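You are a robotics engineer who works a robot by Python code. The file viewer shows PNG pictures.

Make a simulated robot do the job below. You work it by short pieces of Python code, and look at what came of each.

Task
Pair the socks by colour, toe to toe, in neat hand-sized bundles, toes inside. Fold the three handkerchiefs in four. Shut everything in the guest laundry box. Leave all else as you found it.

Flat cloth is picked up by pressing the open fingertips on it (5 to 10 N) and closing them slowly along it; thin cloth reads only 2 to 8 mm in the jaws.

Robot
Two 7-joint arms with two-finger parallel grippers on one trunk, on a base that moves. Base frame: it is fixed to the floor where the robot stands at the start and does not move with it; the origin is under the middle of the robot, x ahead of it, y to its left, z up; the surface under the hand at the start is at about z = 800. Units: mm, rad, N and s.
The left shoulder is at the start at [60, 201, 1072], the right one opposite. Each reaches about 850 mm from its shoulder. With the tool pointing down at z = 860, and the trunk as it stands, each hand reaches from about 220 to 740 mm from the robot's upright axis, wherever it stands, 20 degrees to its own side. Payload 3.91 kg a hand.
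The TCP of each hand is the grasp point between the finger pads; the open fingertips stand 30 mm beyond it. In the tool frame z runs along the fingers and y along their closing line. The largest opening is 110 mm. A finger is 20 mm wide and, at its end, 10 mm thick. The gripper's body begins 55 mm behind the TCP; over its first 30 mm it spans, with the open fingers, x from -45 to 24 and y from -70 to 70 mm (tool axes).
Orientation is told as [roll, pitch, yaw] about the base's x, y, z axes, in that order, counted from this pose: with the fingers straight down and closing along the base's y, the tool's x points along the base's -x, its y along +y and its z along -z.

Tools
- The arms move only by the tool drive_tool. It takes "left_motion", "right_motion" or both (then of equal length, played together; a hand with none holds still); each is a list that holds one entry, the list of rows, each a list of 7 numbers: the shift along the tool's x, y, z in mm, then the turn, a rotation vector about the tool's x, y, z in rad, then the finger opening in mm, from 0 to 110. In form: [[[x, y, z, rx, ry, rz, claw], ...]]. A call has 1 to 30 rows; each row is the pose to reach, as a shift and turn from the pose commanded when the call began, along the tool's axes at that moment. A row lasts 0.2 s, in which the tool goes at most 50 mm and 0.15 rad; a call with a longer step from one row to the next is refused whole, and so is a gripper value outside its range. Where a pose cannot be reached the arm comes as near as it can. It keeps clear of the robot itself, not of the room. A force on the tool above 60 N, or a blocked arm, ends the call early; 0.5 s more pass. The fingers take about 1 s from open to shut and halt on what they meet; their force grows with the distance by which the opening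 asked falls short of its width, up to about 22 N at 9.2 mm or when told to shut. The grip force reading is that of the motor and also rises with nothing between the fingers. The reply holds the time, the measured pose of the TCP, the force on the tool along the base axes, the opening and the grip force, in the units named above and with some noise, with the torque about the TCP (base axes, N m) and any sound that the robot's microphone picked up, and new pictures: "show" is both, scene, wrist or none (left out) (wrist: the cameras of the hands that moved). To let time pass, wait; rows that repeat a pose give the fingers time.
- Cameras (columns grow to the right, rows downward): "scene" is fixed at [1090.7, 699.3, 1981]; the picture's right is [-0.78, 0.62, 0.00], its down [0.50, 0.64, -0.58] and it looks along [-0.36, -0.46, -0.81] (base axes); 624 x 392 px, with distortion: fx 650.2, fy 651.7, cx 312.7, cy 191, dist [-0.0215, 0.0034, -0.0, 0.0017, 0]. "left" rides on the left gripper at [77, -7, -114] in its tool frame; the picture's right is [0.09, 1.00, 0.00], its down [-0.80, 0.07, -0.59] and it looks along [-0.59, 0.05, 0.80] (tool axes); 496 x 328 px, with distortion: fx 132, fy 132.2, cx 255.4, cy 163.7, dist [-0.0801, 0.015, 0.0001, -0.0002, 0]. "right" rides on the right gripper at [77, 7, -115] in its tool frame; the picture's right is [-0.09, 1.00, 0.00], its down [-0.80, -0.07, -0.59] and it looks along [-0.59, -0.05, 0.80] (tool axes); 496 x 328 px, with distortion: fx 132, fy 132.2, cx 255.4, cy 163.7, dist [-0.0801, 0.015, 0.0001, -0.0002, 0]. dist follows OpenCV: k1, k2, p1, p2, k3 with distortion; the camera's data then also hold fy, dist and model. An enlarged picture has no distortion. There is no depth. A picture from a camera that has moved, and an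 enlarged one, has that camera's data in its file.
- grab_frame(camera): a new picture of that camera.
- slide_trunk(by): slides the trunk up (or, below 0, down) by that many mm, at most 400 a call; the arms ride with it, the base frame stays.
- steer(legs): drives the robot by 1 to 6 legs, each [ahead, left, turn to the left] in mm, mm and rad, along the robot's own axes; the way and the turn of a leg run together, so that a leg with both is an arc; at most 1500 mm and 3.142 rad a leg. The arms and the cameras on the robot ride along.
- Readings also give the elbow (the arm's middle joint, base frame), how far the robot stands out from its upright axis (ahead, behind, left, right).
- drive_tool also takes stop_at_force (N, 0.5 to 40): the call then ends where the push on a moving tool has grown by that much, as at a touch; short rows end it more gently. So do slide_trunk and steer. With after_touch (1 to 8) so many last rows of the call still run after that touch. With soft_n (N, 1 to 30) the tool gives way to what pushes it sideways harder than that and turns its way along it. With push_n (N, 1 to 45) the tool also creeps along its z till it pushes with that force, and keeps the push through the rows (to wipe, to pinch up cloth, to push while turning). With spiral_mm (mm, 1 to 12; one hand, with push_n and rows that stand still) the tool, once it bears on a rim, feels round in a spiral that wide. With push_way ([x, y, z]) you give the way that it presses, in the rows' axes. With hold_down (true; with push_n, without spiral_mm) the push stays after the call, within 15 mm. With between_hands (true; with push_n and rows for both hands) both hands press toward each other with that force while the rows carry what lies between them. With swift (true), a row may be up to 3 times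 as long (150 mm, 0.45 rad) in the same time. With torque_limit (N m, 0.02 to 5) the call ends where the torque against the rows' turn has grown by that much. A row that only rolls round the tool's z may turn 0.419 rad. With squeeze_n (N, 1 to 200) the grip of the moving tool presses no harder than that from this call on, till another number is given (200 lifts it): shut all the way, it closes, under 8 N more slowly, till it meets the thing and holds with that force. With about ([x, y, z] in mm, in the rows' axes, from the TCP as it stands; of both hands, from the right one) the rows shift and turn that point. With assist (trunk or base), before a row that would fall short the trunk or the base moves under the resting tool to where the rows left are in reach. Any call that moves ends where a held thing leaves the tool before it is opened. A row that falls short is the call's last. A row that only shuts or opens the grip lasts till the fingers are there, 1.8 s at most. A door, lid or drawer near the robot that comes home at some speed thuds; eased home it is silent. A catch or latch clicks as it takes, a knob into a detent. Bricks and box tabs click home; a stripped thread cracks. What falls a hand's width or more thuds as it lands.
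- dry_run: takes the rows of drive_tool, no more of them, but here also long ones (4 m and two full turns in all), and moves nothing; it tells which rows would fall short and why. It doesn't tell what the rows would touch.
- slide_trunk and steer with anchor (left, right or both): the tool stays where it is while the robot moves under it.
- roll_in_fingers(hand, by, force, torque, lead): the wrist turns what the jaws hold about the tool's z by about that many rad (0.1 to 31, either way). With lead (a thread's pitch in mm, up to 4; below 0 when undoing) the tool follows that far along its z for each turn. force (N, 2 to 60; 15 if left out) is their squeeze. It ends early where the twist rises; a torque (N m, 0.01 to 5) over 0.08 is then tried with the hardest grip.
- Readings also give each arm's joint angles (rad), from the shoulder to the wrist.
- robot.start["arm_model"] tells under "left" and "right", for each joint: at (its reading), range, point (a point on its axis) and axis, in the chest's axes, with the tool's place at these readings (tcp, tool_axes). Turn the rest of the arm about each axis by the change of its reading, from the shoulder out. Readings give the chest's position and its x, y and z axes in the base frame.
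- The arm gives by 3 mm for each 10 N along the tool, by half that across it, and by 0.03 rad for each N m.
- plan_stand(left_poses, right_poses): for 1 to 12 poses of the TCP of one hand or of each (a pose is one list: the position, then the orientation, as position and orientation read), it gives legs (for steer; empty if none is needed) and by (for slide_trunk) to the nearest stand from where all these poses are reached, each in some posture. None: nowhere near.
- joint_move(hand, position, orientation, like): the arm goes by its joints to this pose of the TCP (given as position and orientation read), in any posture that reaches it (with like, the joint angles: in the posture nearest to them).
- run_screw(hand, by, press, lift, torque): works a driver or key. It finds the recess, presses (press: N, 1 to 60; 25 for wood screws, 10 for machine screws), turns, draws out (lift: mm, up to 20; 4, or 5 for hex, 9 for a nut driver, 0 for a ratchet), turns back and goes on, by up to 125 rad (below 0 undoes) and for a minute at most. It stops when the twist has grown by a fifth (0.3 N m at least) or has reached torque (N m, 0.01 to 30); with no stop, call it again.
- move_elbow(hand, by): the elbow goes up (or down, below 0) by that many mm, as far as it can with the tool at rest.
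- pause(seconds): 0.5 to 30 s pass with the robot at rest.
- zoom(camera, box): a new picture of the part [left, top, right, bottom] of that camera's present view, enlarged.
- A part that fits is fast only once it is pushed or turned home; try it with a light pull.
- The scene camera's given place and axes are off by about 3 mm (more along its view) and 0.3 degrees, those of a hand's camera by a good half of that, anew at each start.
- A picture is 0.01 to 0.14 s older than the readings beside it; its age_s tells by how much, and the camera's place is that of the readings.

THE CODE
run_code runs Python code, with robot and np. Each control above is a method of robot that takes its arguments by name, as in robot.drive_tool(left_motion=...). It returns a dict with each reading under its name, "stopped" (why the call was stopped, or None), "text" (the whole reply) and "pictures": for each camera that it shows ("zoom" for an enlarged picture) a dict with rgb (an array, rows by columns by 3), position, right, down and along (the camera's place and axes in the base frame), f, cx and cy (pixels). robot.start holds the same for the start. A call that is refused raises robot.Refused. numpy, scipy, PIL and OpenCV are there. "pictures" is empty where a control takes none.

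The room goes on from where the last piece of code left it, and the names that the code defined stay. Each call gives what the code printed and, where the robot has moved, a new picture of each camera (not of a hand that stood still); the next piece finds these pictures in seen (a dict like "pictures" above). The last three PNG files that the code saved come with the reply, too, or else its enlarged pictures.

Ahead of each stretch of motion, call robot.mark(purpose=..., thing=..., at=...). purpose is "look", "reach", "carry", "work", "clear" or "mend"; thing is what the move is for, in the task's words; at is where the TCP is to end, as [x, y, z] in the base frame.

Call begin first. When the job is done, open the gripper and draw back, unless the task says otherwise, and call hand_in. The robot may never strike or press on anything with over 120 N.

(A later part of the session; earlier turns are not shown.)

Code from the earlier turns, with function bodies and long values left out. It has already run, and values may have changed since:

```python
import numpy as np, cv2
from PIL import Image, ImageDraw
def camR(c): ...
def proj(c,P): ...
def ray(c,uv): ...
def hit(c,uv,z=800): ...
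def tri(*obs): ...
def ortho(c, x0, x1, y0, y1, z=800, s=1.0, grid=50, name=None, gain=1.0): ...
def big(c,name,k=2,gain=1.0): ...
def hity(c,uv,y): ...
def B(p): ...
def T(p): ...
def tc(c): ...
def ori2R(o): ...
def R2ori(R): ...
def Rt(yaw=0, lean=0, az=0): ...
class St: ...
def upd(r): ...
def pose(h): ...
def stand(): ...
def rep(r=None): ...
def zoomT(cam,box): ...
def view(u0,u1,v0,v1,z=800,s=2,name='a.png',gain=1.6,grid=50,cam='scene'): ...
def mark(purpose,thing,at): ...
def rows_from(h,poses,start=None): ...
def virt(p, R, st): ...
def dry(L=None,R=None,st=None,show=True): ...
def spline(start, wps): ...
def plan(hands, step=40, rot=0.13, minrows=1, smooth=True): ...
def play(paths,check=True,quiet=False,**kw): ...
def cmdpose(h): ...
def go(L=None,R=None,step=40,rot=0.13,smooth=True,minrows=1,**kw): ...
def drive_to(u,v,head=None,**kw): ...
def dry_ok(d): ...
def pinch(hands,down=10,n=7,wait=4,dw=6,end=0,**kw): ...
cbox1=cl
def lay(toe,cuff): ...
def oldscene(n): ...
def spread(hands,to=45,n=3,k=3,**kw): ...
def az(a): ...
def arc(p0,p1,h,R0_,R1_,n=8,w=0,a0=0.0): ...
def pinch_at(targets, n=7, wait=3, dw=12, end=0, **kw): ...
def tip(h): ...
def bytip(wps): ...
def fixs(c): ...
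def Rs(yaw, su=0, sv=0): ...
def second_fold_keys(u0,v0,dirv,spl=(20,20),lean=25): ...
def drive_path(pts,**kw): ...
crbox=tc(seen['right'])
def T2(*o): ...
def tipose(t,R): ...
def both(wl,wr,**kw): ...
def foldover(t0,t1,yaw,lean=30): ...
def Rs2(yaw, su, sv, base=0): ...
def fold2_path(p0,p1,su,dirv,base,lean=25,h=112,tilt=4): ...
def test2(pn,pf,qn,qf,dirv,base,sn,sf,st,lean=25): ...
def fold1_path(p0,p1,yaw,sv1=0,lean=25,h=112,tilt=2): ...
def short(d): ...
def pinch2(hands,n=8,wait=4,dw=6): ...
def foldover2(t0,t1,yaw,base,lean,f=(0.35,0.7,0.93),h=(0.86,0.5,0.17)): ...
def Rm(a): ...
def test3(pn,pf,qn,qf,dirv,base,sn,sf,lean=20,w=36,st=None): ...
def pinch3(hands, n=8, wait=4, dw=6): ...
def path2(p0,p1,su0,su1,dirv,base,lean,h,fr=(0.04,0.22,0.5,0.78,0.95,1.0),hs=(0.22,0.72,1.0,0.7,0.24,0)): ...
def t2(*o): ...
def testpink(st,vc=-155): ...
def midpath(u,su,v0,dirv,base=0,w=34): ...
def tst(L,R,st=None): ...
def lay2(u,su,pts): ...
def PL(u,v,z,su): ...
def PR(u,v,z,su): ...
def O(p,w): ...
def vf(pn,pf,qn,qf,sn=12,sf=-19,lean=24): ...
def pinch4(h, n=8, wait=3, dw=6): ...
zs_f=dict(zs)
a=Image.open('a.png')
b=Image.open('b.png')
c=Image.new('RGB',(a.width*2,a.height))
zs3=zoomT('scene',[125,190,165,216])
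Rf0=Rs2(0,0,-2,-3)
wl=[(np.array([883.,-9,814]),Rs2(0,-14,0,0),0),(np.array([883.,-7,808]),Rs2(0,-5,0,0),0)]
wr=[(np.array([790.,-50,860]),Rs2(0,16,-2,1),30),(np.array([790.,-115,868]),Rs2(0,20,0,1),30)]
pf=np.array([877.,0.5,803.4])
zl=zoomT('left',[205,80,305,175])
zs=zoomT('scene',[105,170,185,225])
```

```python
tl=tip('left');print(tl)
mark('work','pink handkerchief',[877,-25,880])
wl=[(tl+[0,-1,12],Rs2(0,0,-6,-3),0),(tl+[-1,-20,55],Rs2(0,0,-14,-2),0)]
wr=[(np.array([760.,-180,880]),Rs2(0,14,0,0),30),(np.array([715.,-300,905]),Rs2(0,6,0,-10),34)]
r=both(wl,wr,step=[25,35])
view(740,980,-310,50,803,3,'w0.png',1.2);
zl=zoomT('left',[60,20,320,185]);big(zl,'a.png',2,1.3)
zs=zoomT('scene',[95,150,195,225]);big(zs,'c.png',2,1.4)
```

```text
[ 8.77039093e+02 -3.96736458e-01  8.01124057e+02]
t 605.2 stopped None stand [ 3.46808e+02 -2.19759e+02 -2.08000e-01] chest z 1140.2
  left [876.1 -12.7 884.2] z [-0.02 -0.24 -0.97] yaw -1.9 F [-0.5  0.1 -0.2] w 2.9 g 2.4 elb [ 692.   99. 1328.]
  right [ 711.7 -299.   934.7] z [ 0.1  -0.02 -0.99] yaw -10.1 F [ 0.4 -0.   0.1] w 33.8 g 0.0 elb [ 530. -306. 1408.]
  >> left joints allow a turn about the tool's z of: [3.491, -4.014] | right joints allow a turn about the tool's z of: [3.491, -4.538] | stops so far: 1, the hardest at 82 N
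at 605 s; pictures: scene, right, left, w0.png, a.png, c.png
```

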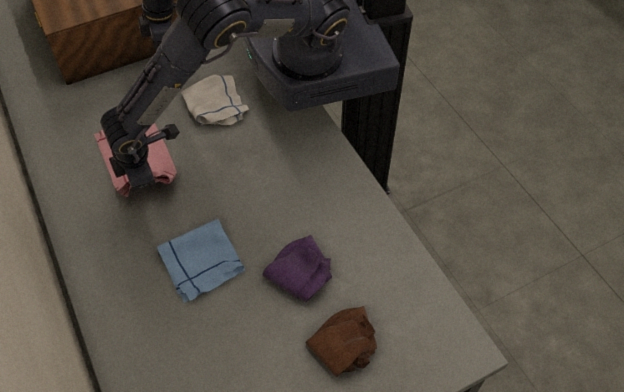

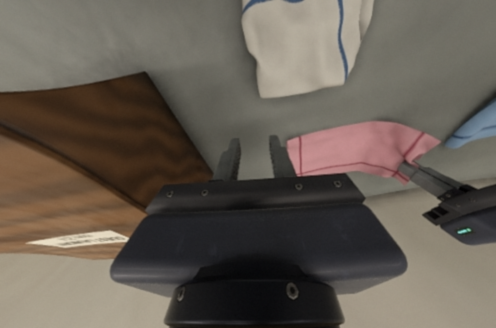

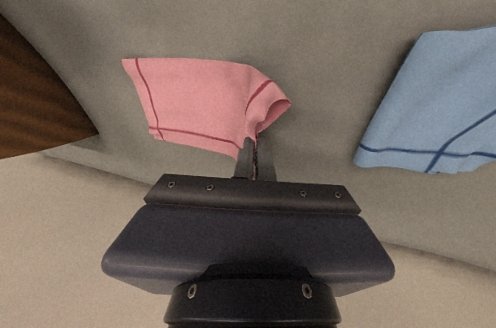

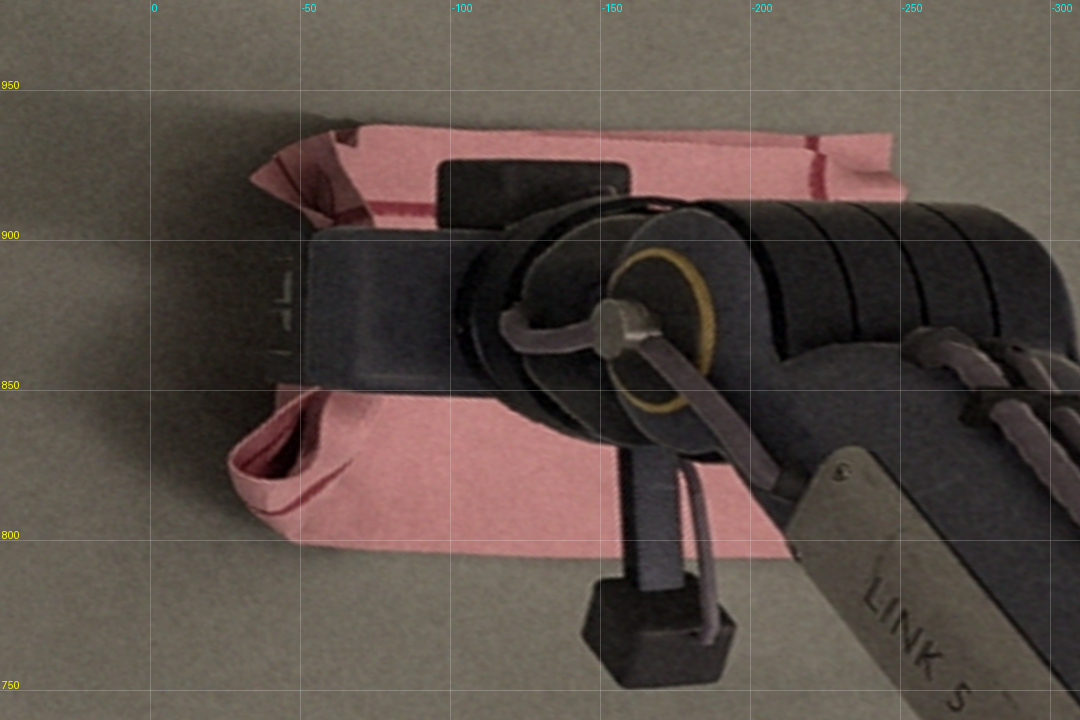

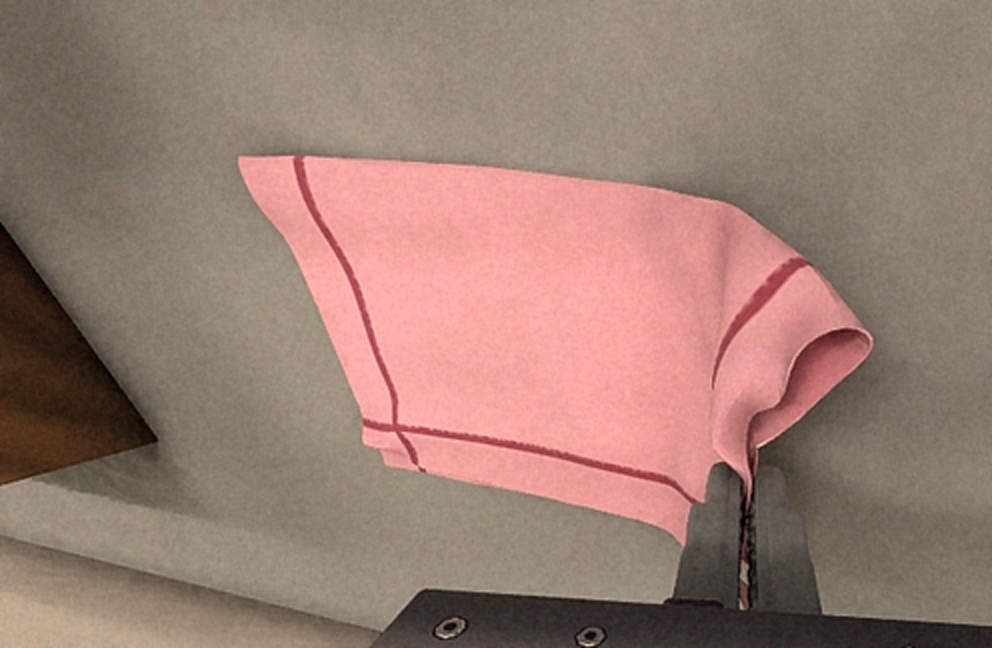

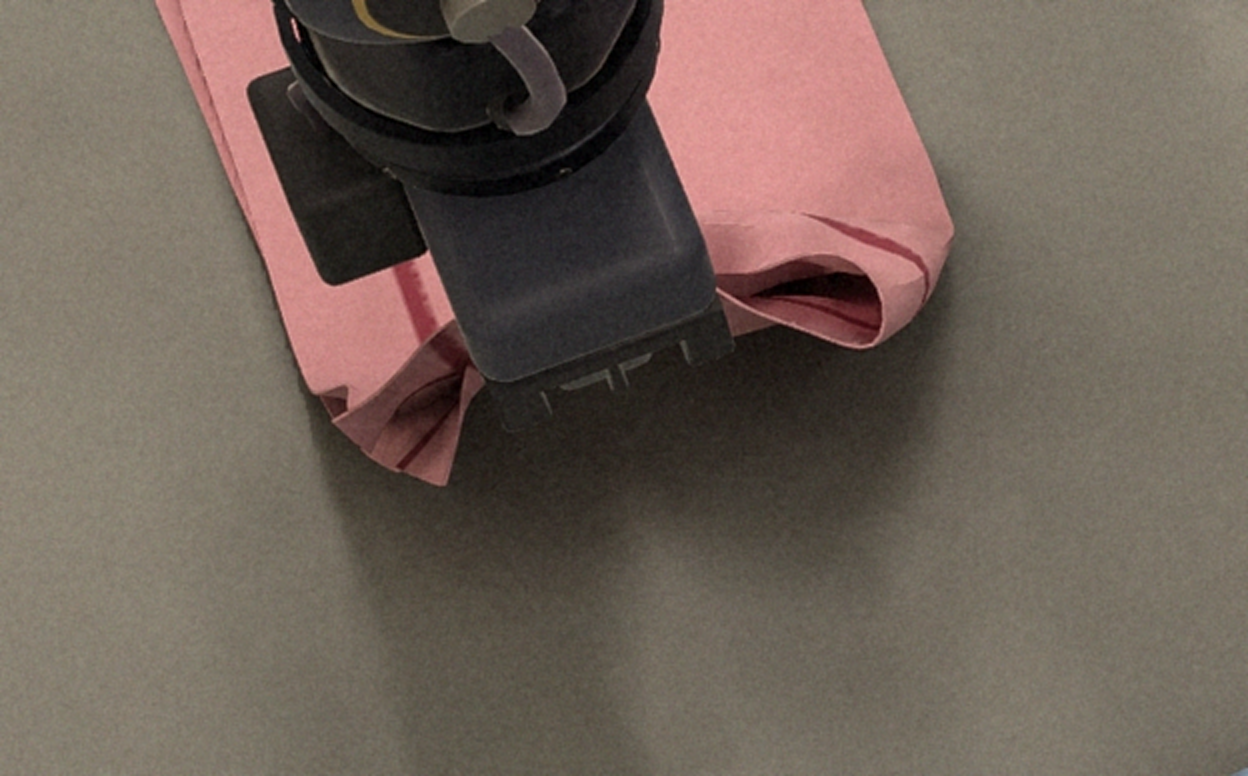

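```python
print(stand()); 
for h in ['left','right']:
    p,R,w=pose(h);print(h,p.round(1),R.round(2),w,tip(h).round(1))
view(500,1100,-500,350,s=1.2,name='a.png')
c=robot.grab_frame(camera='scene')['pictures']['scene'];big(c,'b.png',2,1.3)
c=robot.grab_frame(camera='left')['pictures']['left'];big(c,'c.png',2,1.3)
```

```text
[ 3.46807799e+02 -2.19759438e+02 -2.08000000e-01]
left [876.1 -12.7 884.2] [[-1.    0.03 -0.02]
 [ 0.03  0.97 -0.24]
 [ 0.01 -0.24 -0.97]] 2.9 [875.7 -19.9 855.1]
right [ 711.7 -299.   934.7] [[-0.98  0.18  0.1 ]
 [ 0.17  0.98 -0.02]
 [-0.1  -0.   -0.99]] 33.8 [ 714.8 -299.6  904.9]
at 605 s; pictures: a.png, b.png, c.png
```

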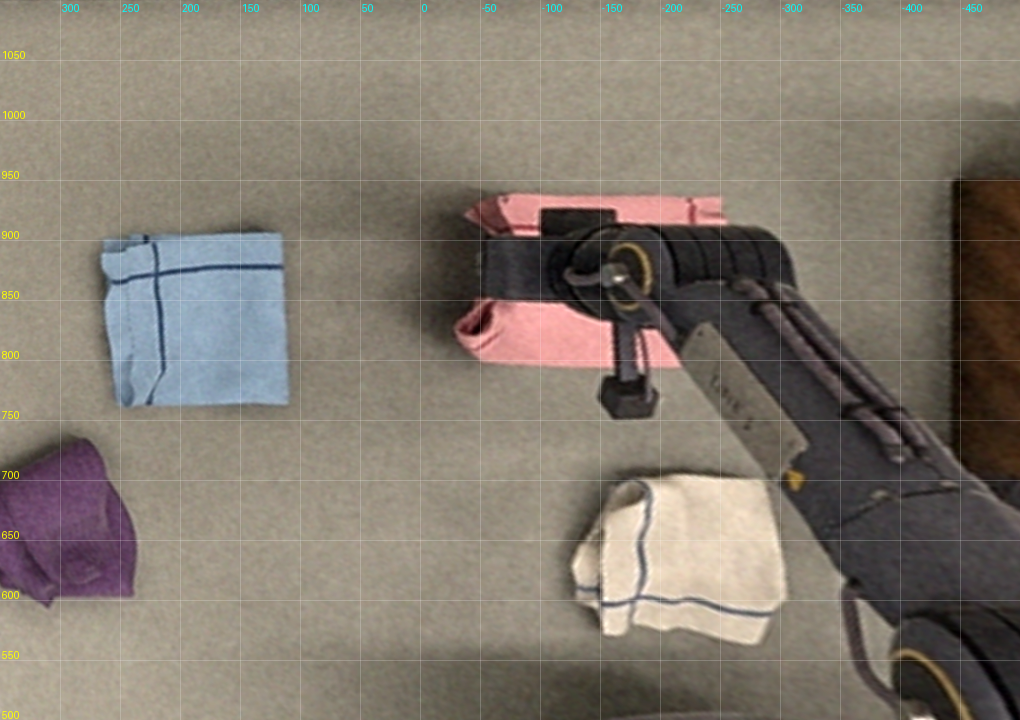

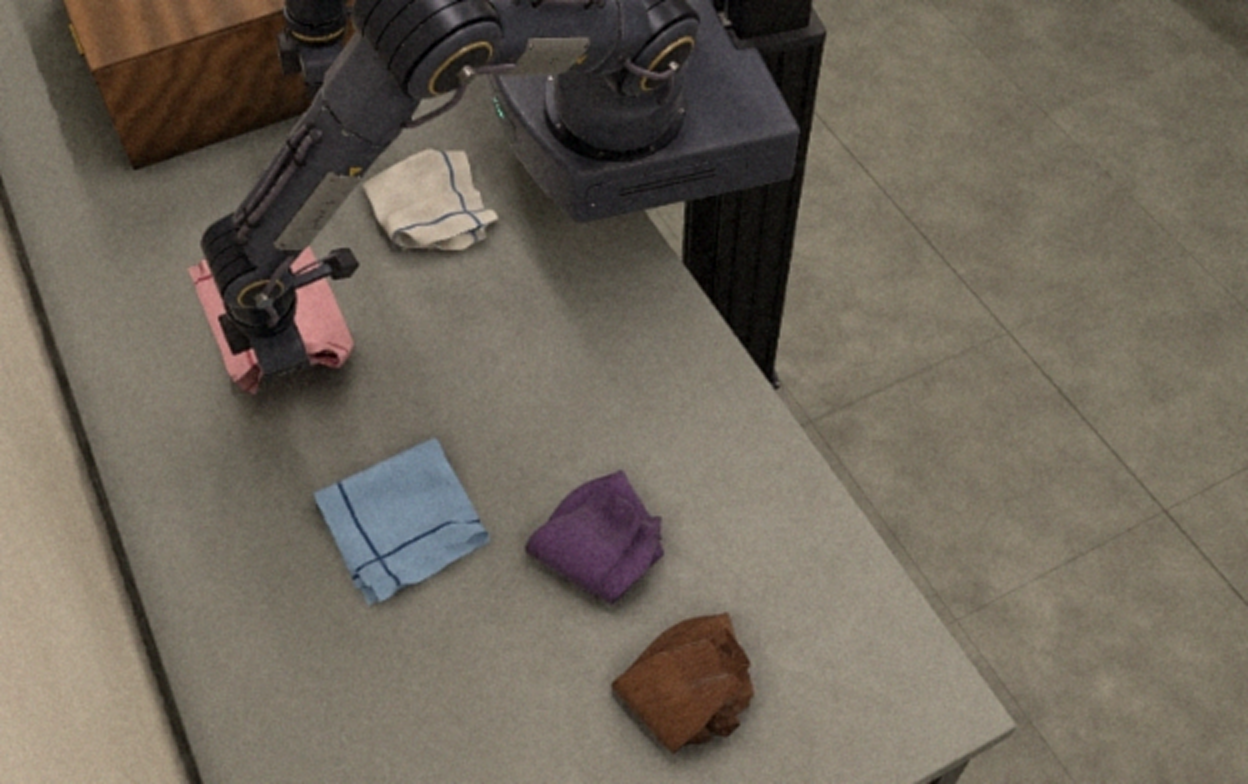

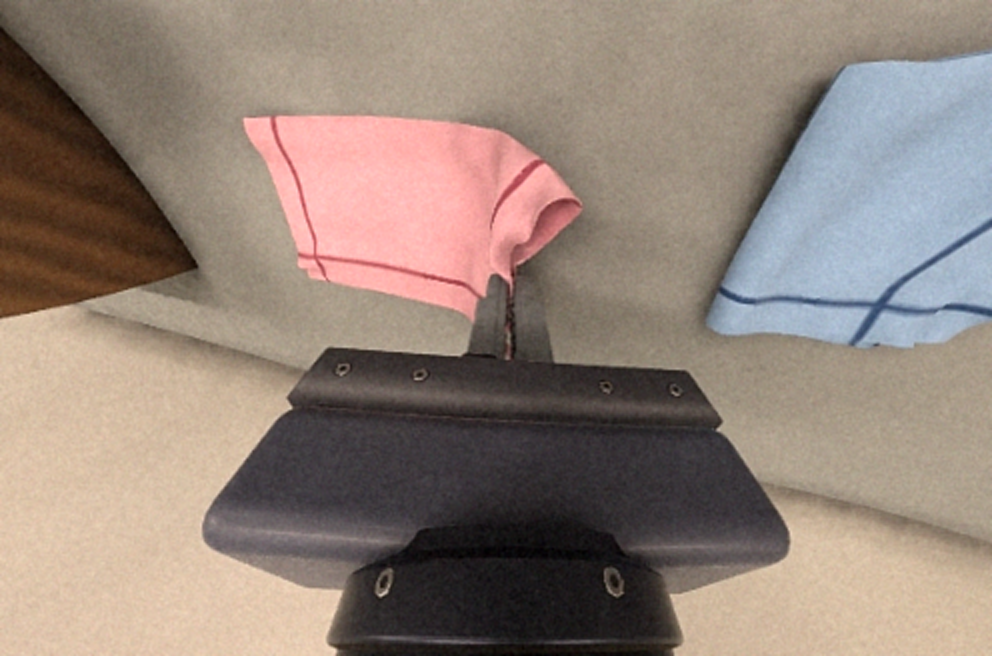

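```python
W=[((876,-45,880),Rs2(0,0,-10,-2),0),((876,-85,897),Rs2(0,0,-2,-2),0),((876,-125,898),Rs2(0,0,6,-2),0),((876,-160,884),Rs2(0,0,12,-2),0)]
W2=[((876,-190,855),Rs2(0,0,18,-2),0),((876,-212,828),Rs2(0,0,22,-2),0),((876,-220,814),Rs2(0,0,24,-2),0)]
print(tst(W+W2,None))
mark('work','pink handkerchief',(876,-166,913))
r=go(L=bytip(W),step=22)
view(700,1050,-400,100,s=2,name='a.png')
c=robot.grab_frame(camera='left')['pictures']['left'];big(c,'b.png',2,1.2)
c=robot.grab_frame(camera='right')['pictures']['right'];big(c,'c.png',2,1.2)
```

```text
every row is in reach
t 607.4 stopped None stand [ 3.46808e+02 -2.19759e+02 -2.08000e-01] chest z 1140.2
  left [ 875.2 -166.7  912.8] z [ 0.02  0.21 -0.98] yaw -2.0 F [-0.5  0.2 -0.3] w 2.9 g 2.7 elb [ 699. -102. 1352.]
  right [ 711.5 -299.4  934.7] z [ 0.1  -0.02 -0.99] yaw -10.1 F [ 0.3  0.2 -0.1] w 33.8 g 0.0 elb [ 530. -306. 1408.]
  >> left joints allow a turn about the tool's z of: [4.014, -2.793] | stops so far: 1, the hardest at 82 N
at 608 s; pictures: scene, left, a.png, b.png, c.png
```

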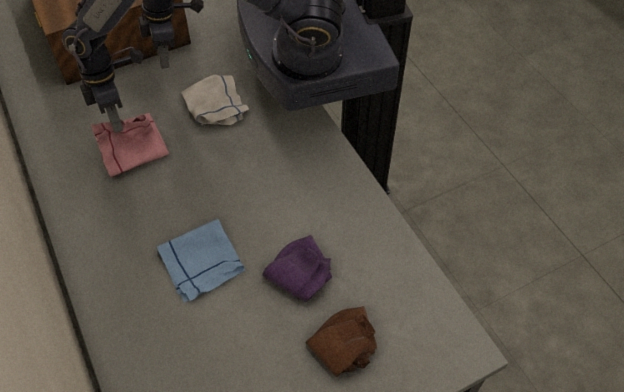

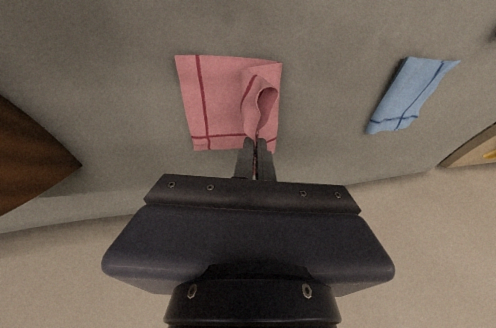

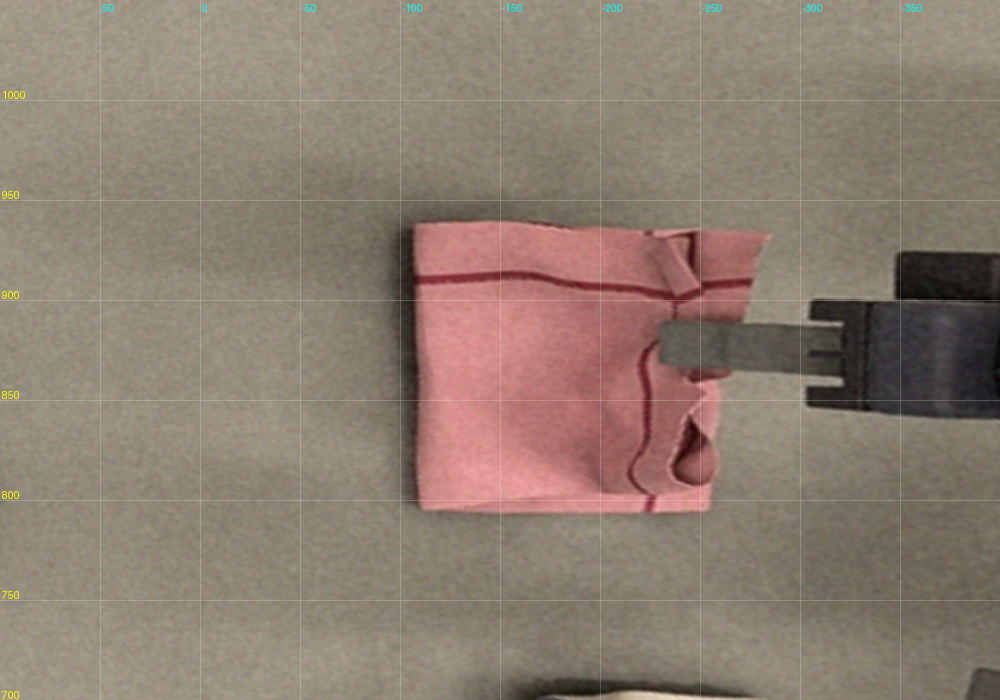

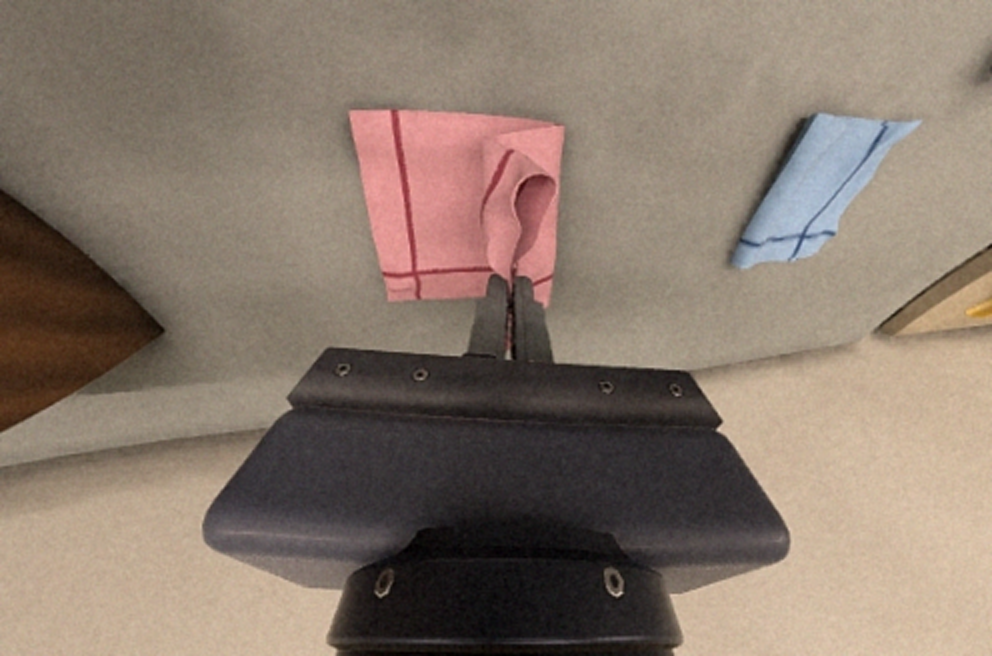

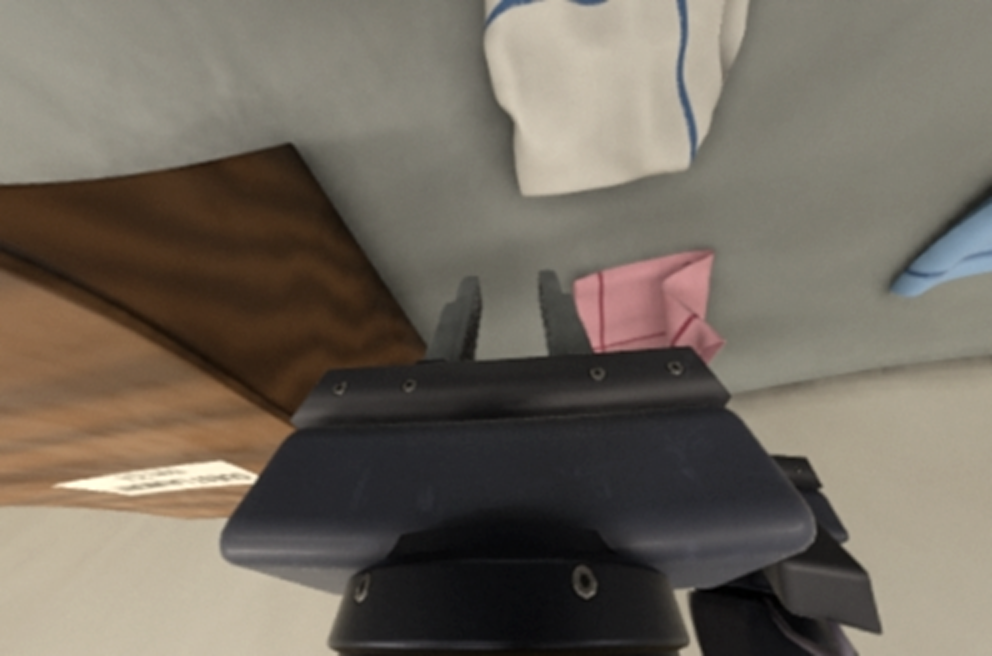

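```python
mark('work','pink handkerchief',(876,-232,841))
W2=[((876,-190,856),Rs2(0,0,17,-2),0),((875,-210,829),Rs2(0,0,20,-2),0),((875,-219,815),Rs2(0,0,20,-2),0)]
r=go(L=bytip(W2),step=18)
view(700,1050,-400,100,s=2,name='a.png')
c=robot.grab_frame(camera='left')['pictures']['left'];big(c,'b.png',2,1.2)
```

```text
t 609.9 stopped None stand [ 3.46827e+02 -2.19858e+02 -2.08000e-01] chest z 1140.2
  left [ 875.6 -229.1  843.7] z [ 0.    0.34 -0.94] yaw -1.6 F [-0.4  0.1 -0.2] w 2.9 g 2.9 elb [ 715. -180. 1281.]
  right [ 711.6 -299.8  934.6] z [ 0.1  -0.02 -0.99] yaw -10.2 F [ 0.2 -0.2  0.1] w 33.8 g 0.1 elb [ 530. -306. 1408.]
  >> left joints allow a turn about the tool's z of: [4.189, -1.396] | stops so far: 1, the hardest at 82 N
at 610 s; pictures: scene, left, a.png, b.png
```

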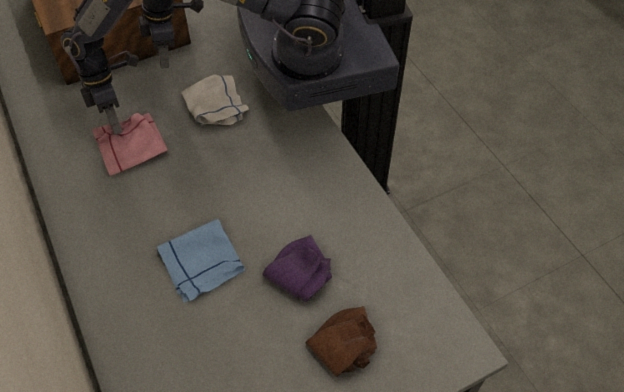

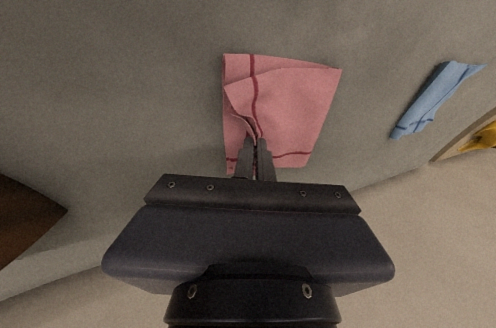

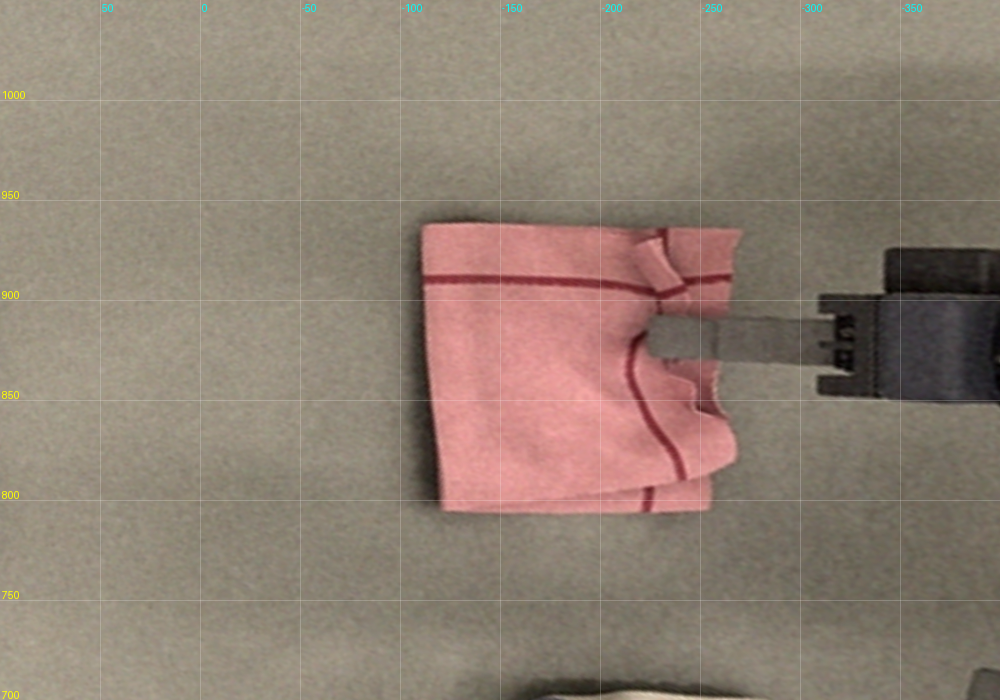

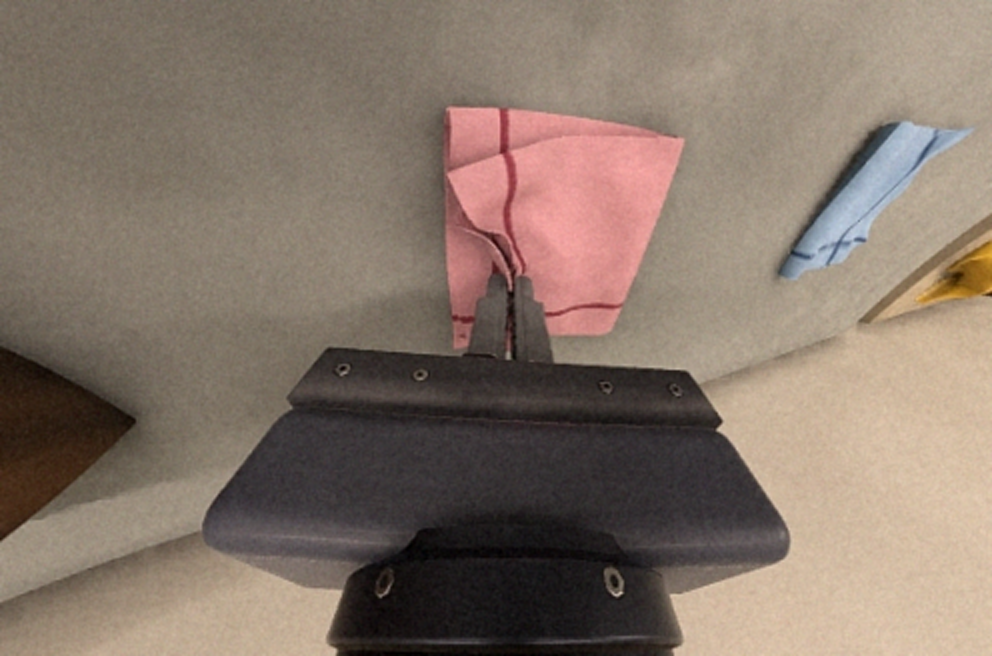

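```python
mark('clear','pink handkerchief',(875,-270,915))
R20=Rs2(0,0,20,-2)
r=go(L=bytip([((875,-224,815),R20,18)]),minrows=3,quiet=True)
r=go(L=bytip([((875,-240,815),R20,18),((875,-256,822),Rs2(0,0,18,-2),20),((872,-250,885),Rs2(0,0,8,-2),30)]),step=20)
view(700,1050,-400,100,s=2,name='a.png')
c=robot.grab_frame(camera='left')['pictures']['left'];big(c,'b.png',2,1.2)
```

```text
t 612.5 stopped None stand [ 3.46827e+02 -2.19858e+02 -2.08000e-01] chest z 1140.2
  left [ 871.5 -254.3  914.6] z [ 0.01  0.14 -0.99] yaw -2.1 F [-0.6  0.1 -0.1] w 29.9 g 0.1 elb [ 700. -136. 1337.]
  right [ 711.8 -299.9  934.5] z [ 0.1  -0.02 -0.99] yaw -10.2 F [ 0.3 -0.1  0. ] w 33.8 g 0.0 elb [ 530. -306. 1408.]
  >> left joints allow a turn about the tool's z of: [4.189, -2.443] | stops so far: 1, the hardest at 82 N
at 613 s; pictures: scene, left, a.png, b.png
```

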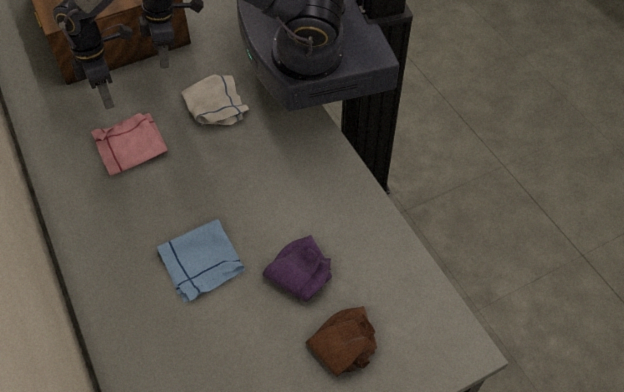

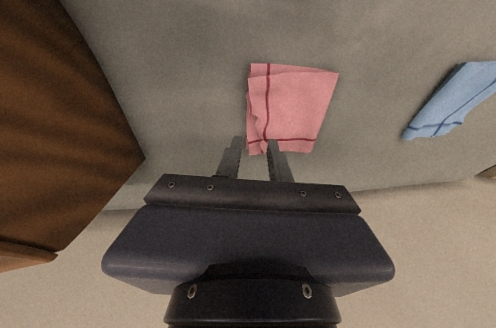

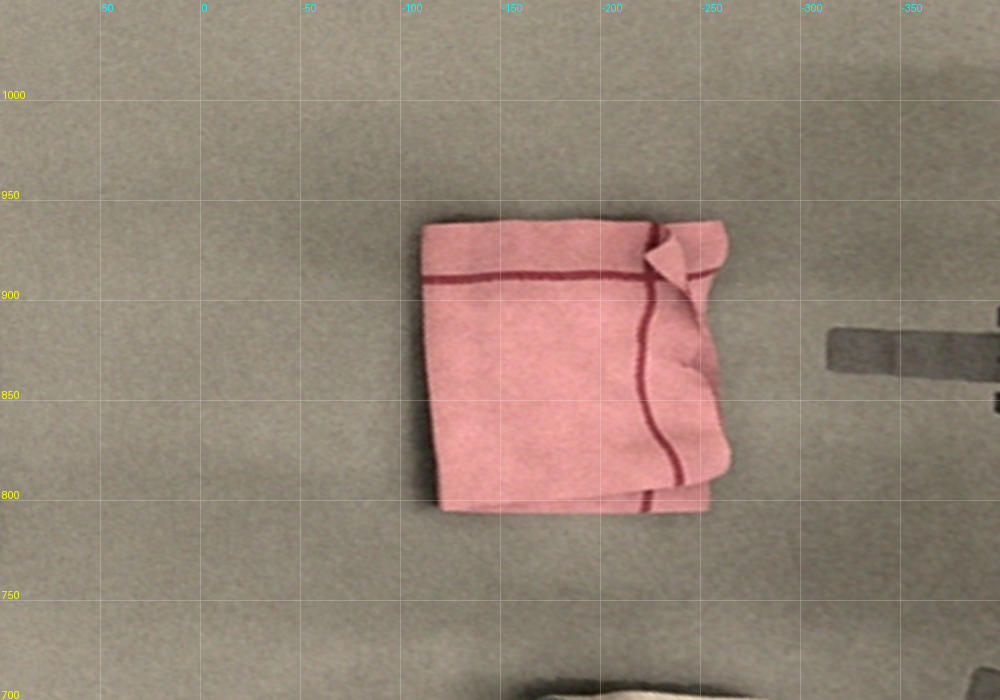

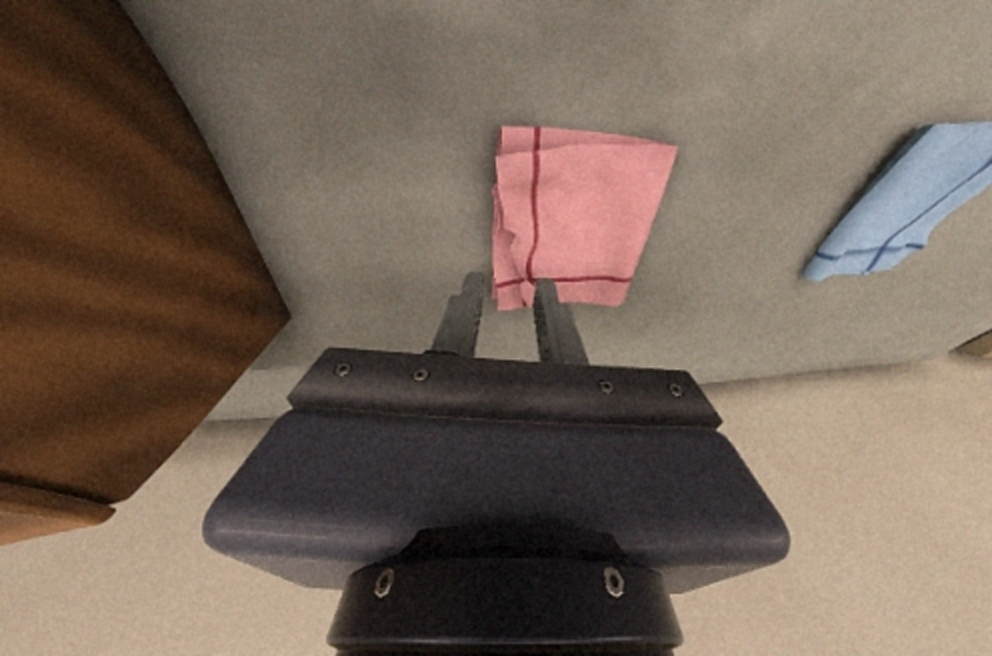

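```python
for n in ['cbox1','crbox']:
    c=globals()[n];print(n,c['rgb'].shape,{k:(np.round(v,2) if k!='rgb' else None) for k,v in c.items() if k in('position','f','cx','cy','along')})
big(cbox1,'a.png',2,1.3);big(crbox,'b.png',2,1.3)
cs=robot.grab_frame(camera='scene')['pictures']['scene']
z=robot.zoom(camera='scene',box=[0,0,240,150])['pictures']['zoom'];big(z,'c.png',2,1.5)
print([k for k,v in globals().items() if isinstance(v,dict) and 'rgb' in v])
```

```text
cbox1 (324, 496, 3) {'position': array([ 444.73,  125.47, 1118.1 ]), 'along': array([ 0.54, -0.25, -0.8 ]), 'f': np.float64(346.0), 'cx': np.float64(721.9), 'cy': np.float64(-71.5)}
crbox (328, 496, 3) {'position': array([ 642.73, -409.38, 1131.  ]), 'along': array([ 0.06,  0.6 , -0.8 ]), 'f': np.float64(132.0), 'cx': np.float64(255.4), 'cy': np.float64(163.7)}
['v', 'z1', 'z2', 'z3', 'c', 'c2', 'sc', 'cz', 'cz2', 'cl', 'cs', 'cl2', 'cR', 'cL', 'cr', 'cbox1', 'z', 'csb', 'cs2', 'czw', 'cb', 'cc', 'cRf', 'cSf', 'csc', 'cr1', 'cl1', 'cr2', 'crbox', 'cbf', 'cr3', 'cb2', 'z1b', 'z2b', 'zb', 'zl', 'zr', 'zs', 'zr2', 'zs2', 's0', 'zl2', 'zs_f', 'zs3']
at 613 s; pictures: a.png, b.png, c.png
```

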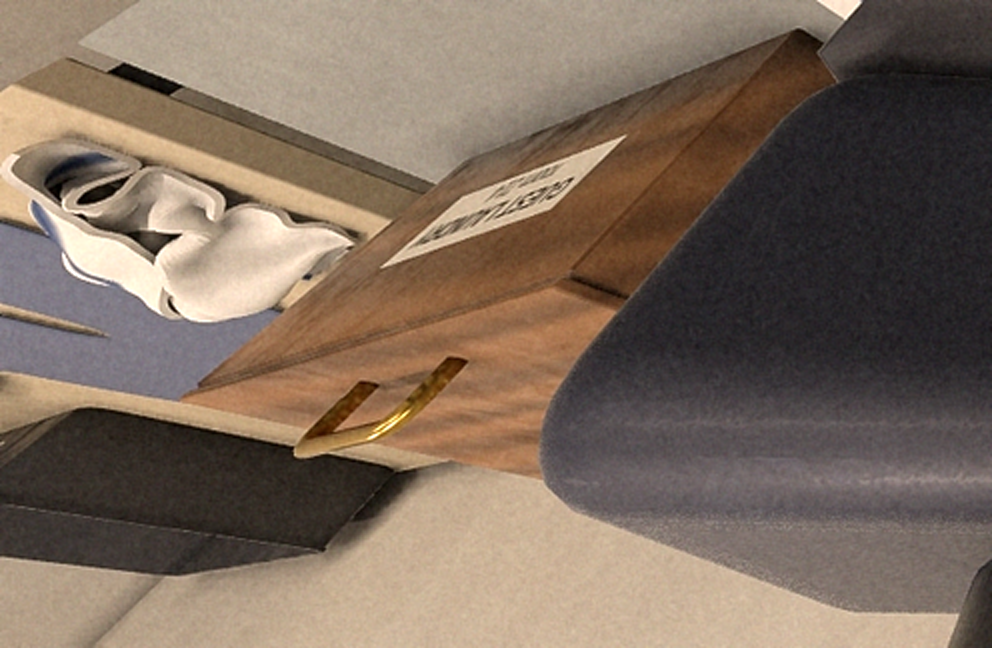

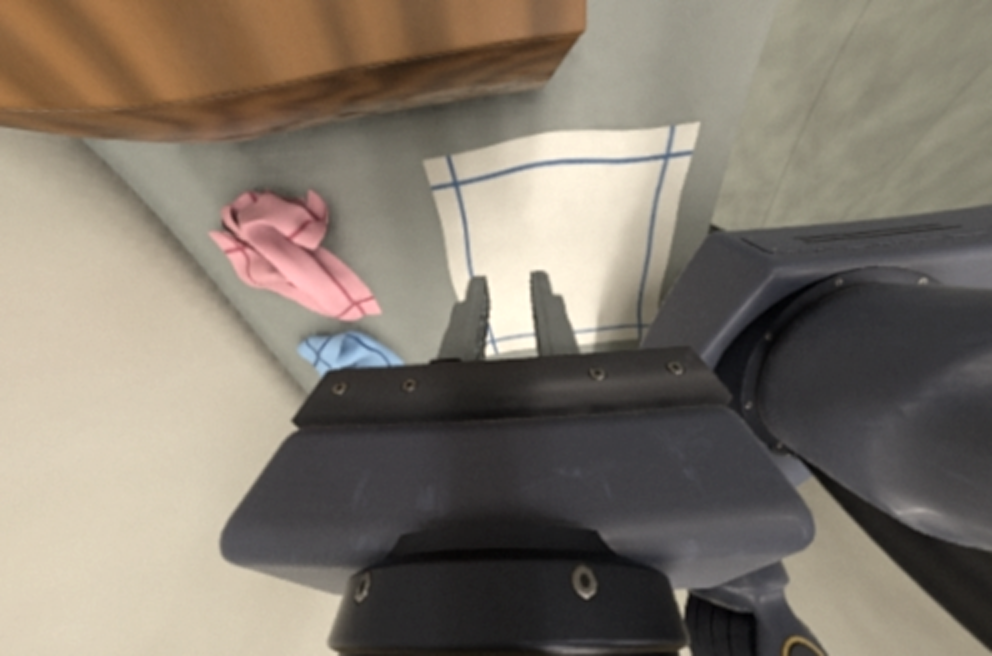

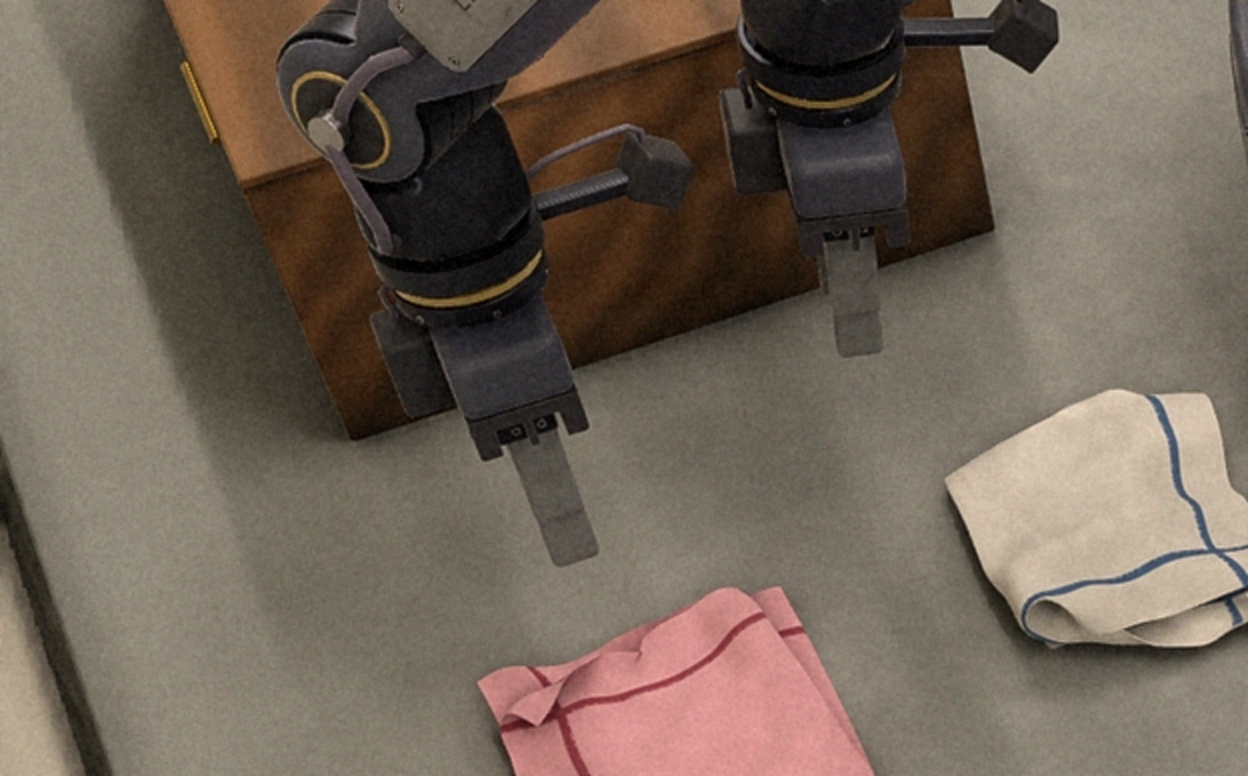

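```python
c=cbox1
print('bottom FL',hit(c,np.array([803,29])/2,800),'bottom FR',hit(c,np.array([470,159])/2,800))
def onplane(c,uv,ax,val):
    a=hit(c,uv,0.);b=hit(c,uv,500.)
    a=np.array(a);b=np.array(b)
    t=(val-a[ax])/(b[ax]-a[ax]);return (a+t*(b-a)).round(1)
for n,p in [('FL lid top',(556,285)),('FL body top',(570,277)),('FR lid top',(184,397)),('FR body top',(200,385))]:
    print(n,onplane(c,np.array(p)/2,0,605))
for zz in (975,980,985,990):
    print(zz,'foot L',hit(c,np.array([455,360])/2,zz).round(0),'foot R',hit(c,np.array([368,384])/2,zz).round(0))
# scene zoom
print('BL bottom',hit(z,np.array([352,440])/2,800),'FL bottom',hit(z,np.array([995,230])/2,800))
for n,p in [('BL top',(243,183)),('BL body top',(246,190))]:
    print(n,onplane(z,np.array(p)/2,1,-441))
for zz in (970,980): print('hinge',hit(z,np.array([215,140])/2,zz),hit(z,np.array([185,65])/2,zz))
cr=robot.grab_frame(camera='right')['pictures']['right'];big(cr,'a.png',2,1.3)
```

```text
bottom FL [ 604.59580541 -446.56894413  800.        ] bottom FR [ 598.6200188  -858.96406375  800.        ]
FL lid top [ 605.  -457.   962.8]
FL body top [ 605.  -448.8  960.4]
FR lid top [ 605.  -903.1  958.5]
FR body top [ 605.  -899.   952.2]
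975 foot L [ 625. -571.  975.] foot R [ 624. -665.  975.]
980 foot L [ 619. -547.  980.] foot R [ 618. -637.  980.]
985 foot L [ 612. -522.  985.] foot R [ 612. -609.  985.]
990 foot L [ 606. -498.  990.] foot R [ 606. -582.  990.]
BL bottom [ 847.64766851 -615.95289759  800.        ] FL bottom [ 517.36626106 -548.71946483  800.        ]
BL top [ 879.4 -441.  1097.9]
BL body top [ 879.4 -441.  1094.4]
hinge [ 846.1876311 -641.3137071  970.       ] [ 834.61007206 -699.16135972  970.        ]
hinge [ 848.60615106 -628.05343304  980.        ] [ 837.14310795 -685.32890314  980.        ]
at 613 s; pictures: a.png
```

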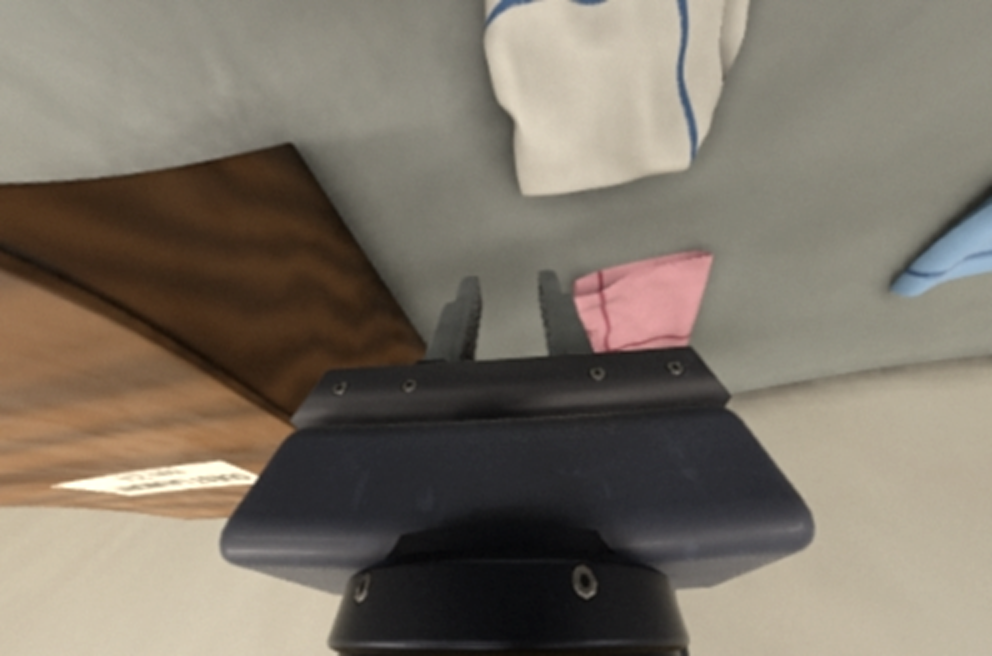

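```python
zt=zoomT('scene',[0,0,240,150])
print(zt['position'],zt['rgb'].shape)
bl=hit(zt,np.array([352,440])/2,800);fl=hit(zt,np.array([995,230])/2,800)
print('BL bottom',bl,'FL bottom',fl)
for n,p in [('BL top',(243,183)),('BL body top',(246,190))]:
    print(n,onplane(zt,np.array(p)/2,1,bl[1]),onplane(zt,np.array(p)/2,0,bl[0]))
for zz in (960,970): print('hinge',hit(zt,np.array([215,140])/2,zz),hit(zt,np.array([185,65])/2,zz))
zt2=zoomT('scene',[20,0,100,50]);big(zt2,'a.png',2,1.7)
zt3=zoomT('scene',[130,0,210,50]);big(zt3,'b.png',2,1.7)
print(robot.start['pictures'].keys())
big(robot.start['pictures']['scene'],'c.png',2,1.4)
```

```text
[ 937.21570925  894.5801777  1981.        ] (388, 624, 3)
BL bottom [ 949.60945102 -442.8842202   800.        ] FL bottom [ 612.56745852 -439.91136372  800.        ]
BL top [ 949.  -442.9  962.5] [ 949.6 -516.6  906.4]
BL body top [ 949.  -442.9  958.4] [ 949.6 -516.1  902.4]
hinge [ 953.17193653 -481.53574022  960.        ] [ 952.8425291  -541.11319606  960.        ]
hinge [ 953.01565614 -468.05762153  970.        ] [ 952.68947503 -527.05155675  970.        ]
dict_keys(['scene', 'right', 'left'])
at 613 s; pictures: a.png, b.png, c.png
```

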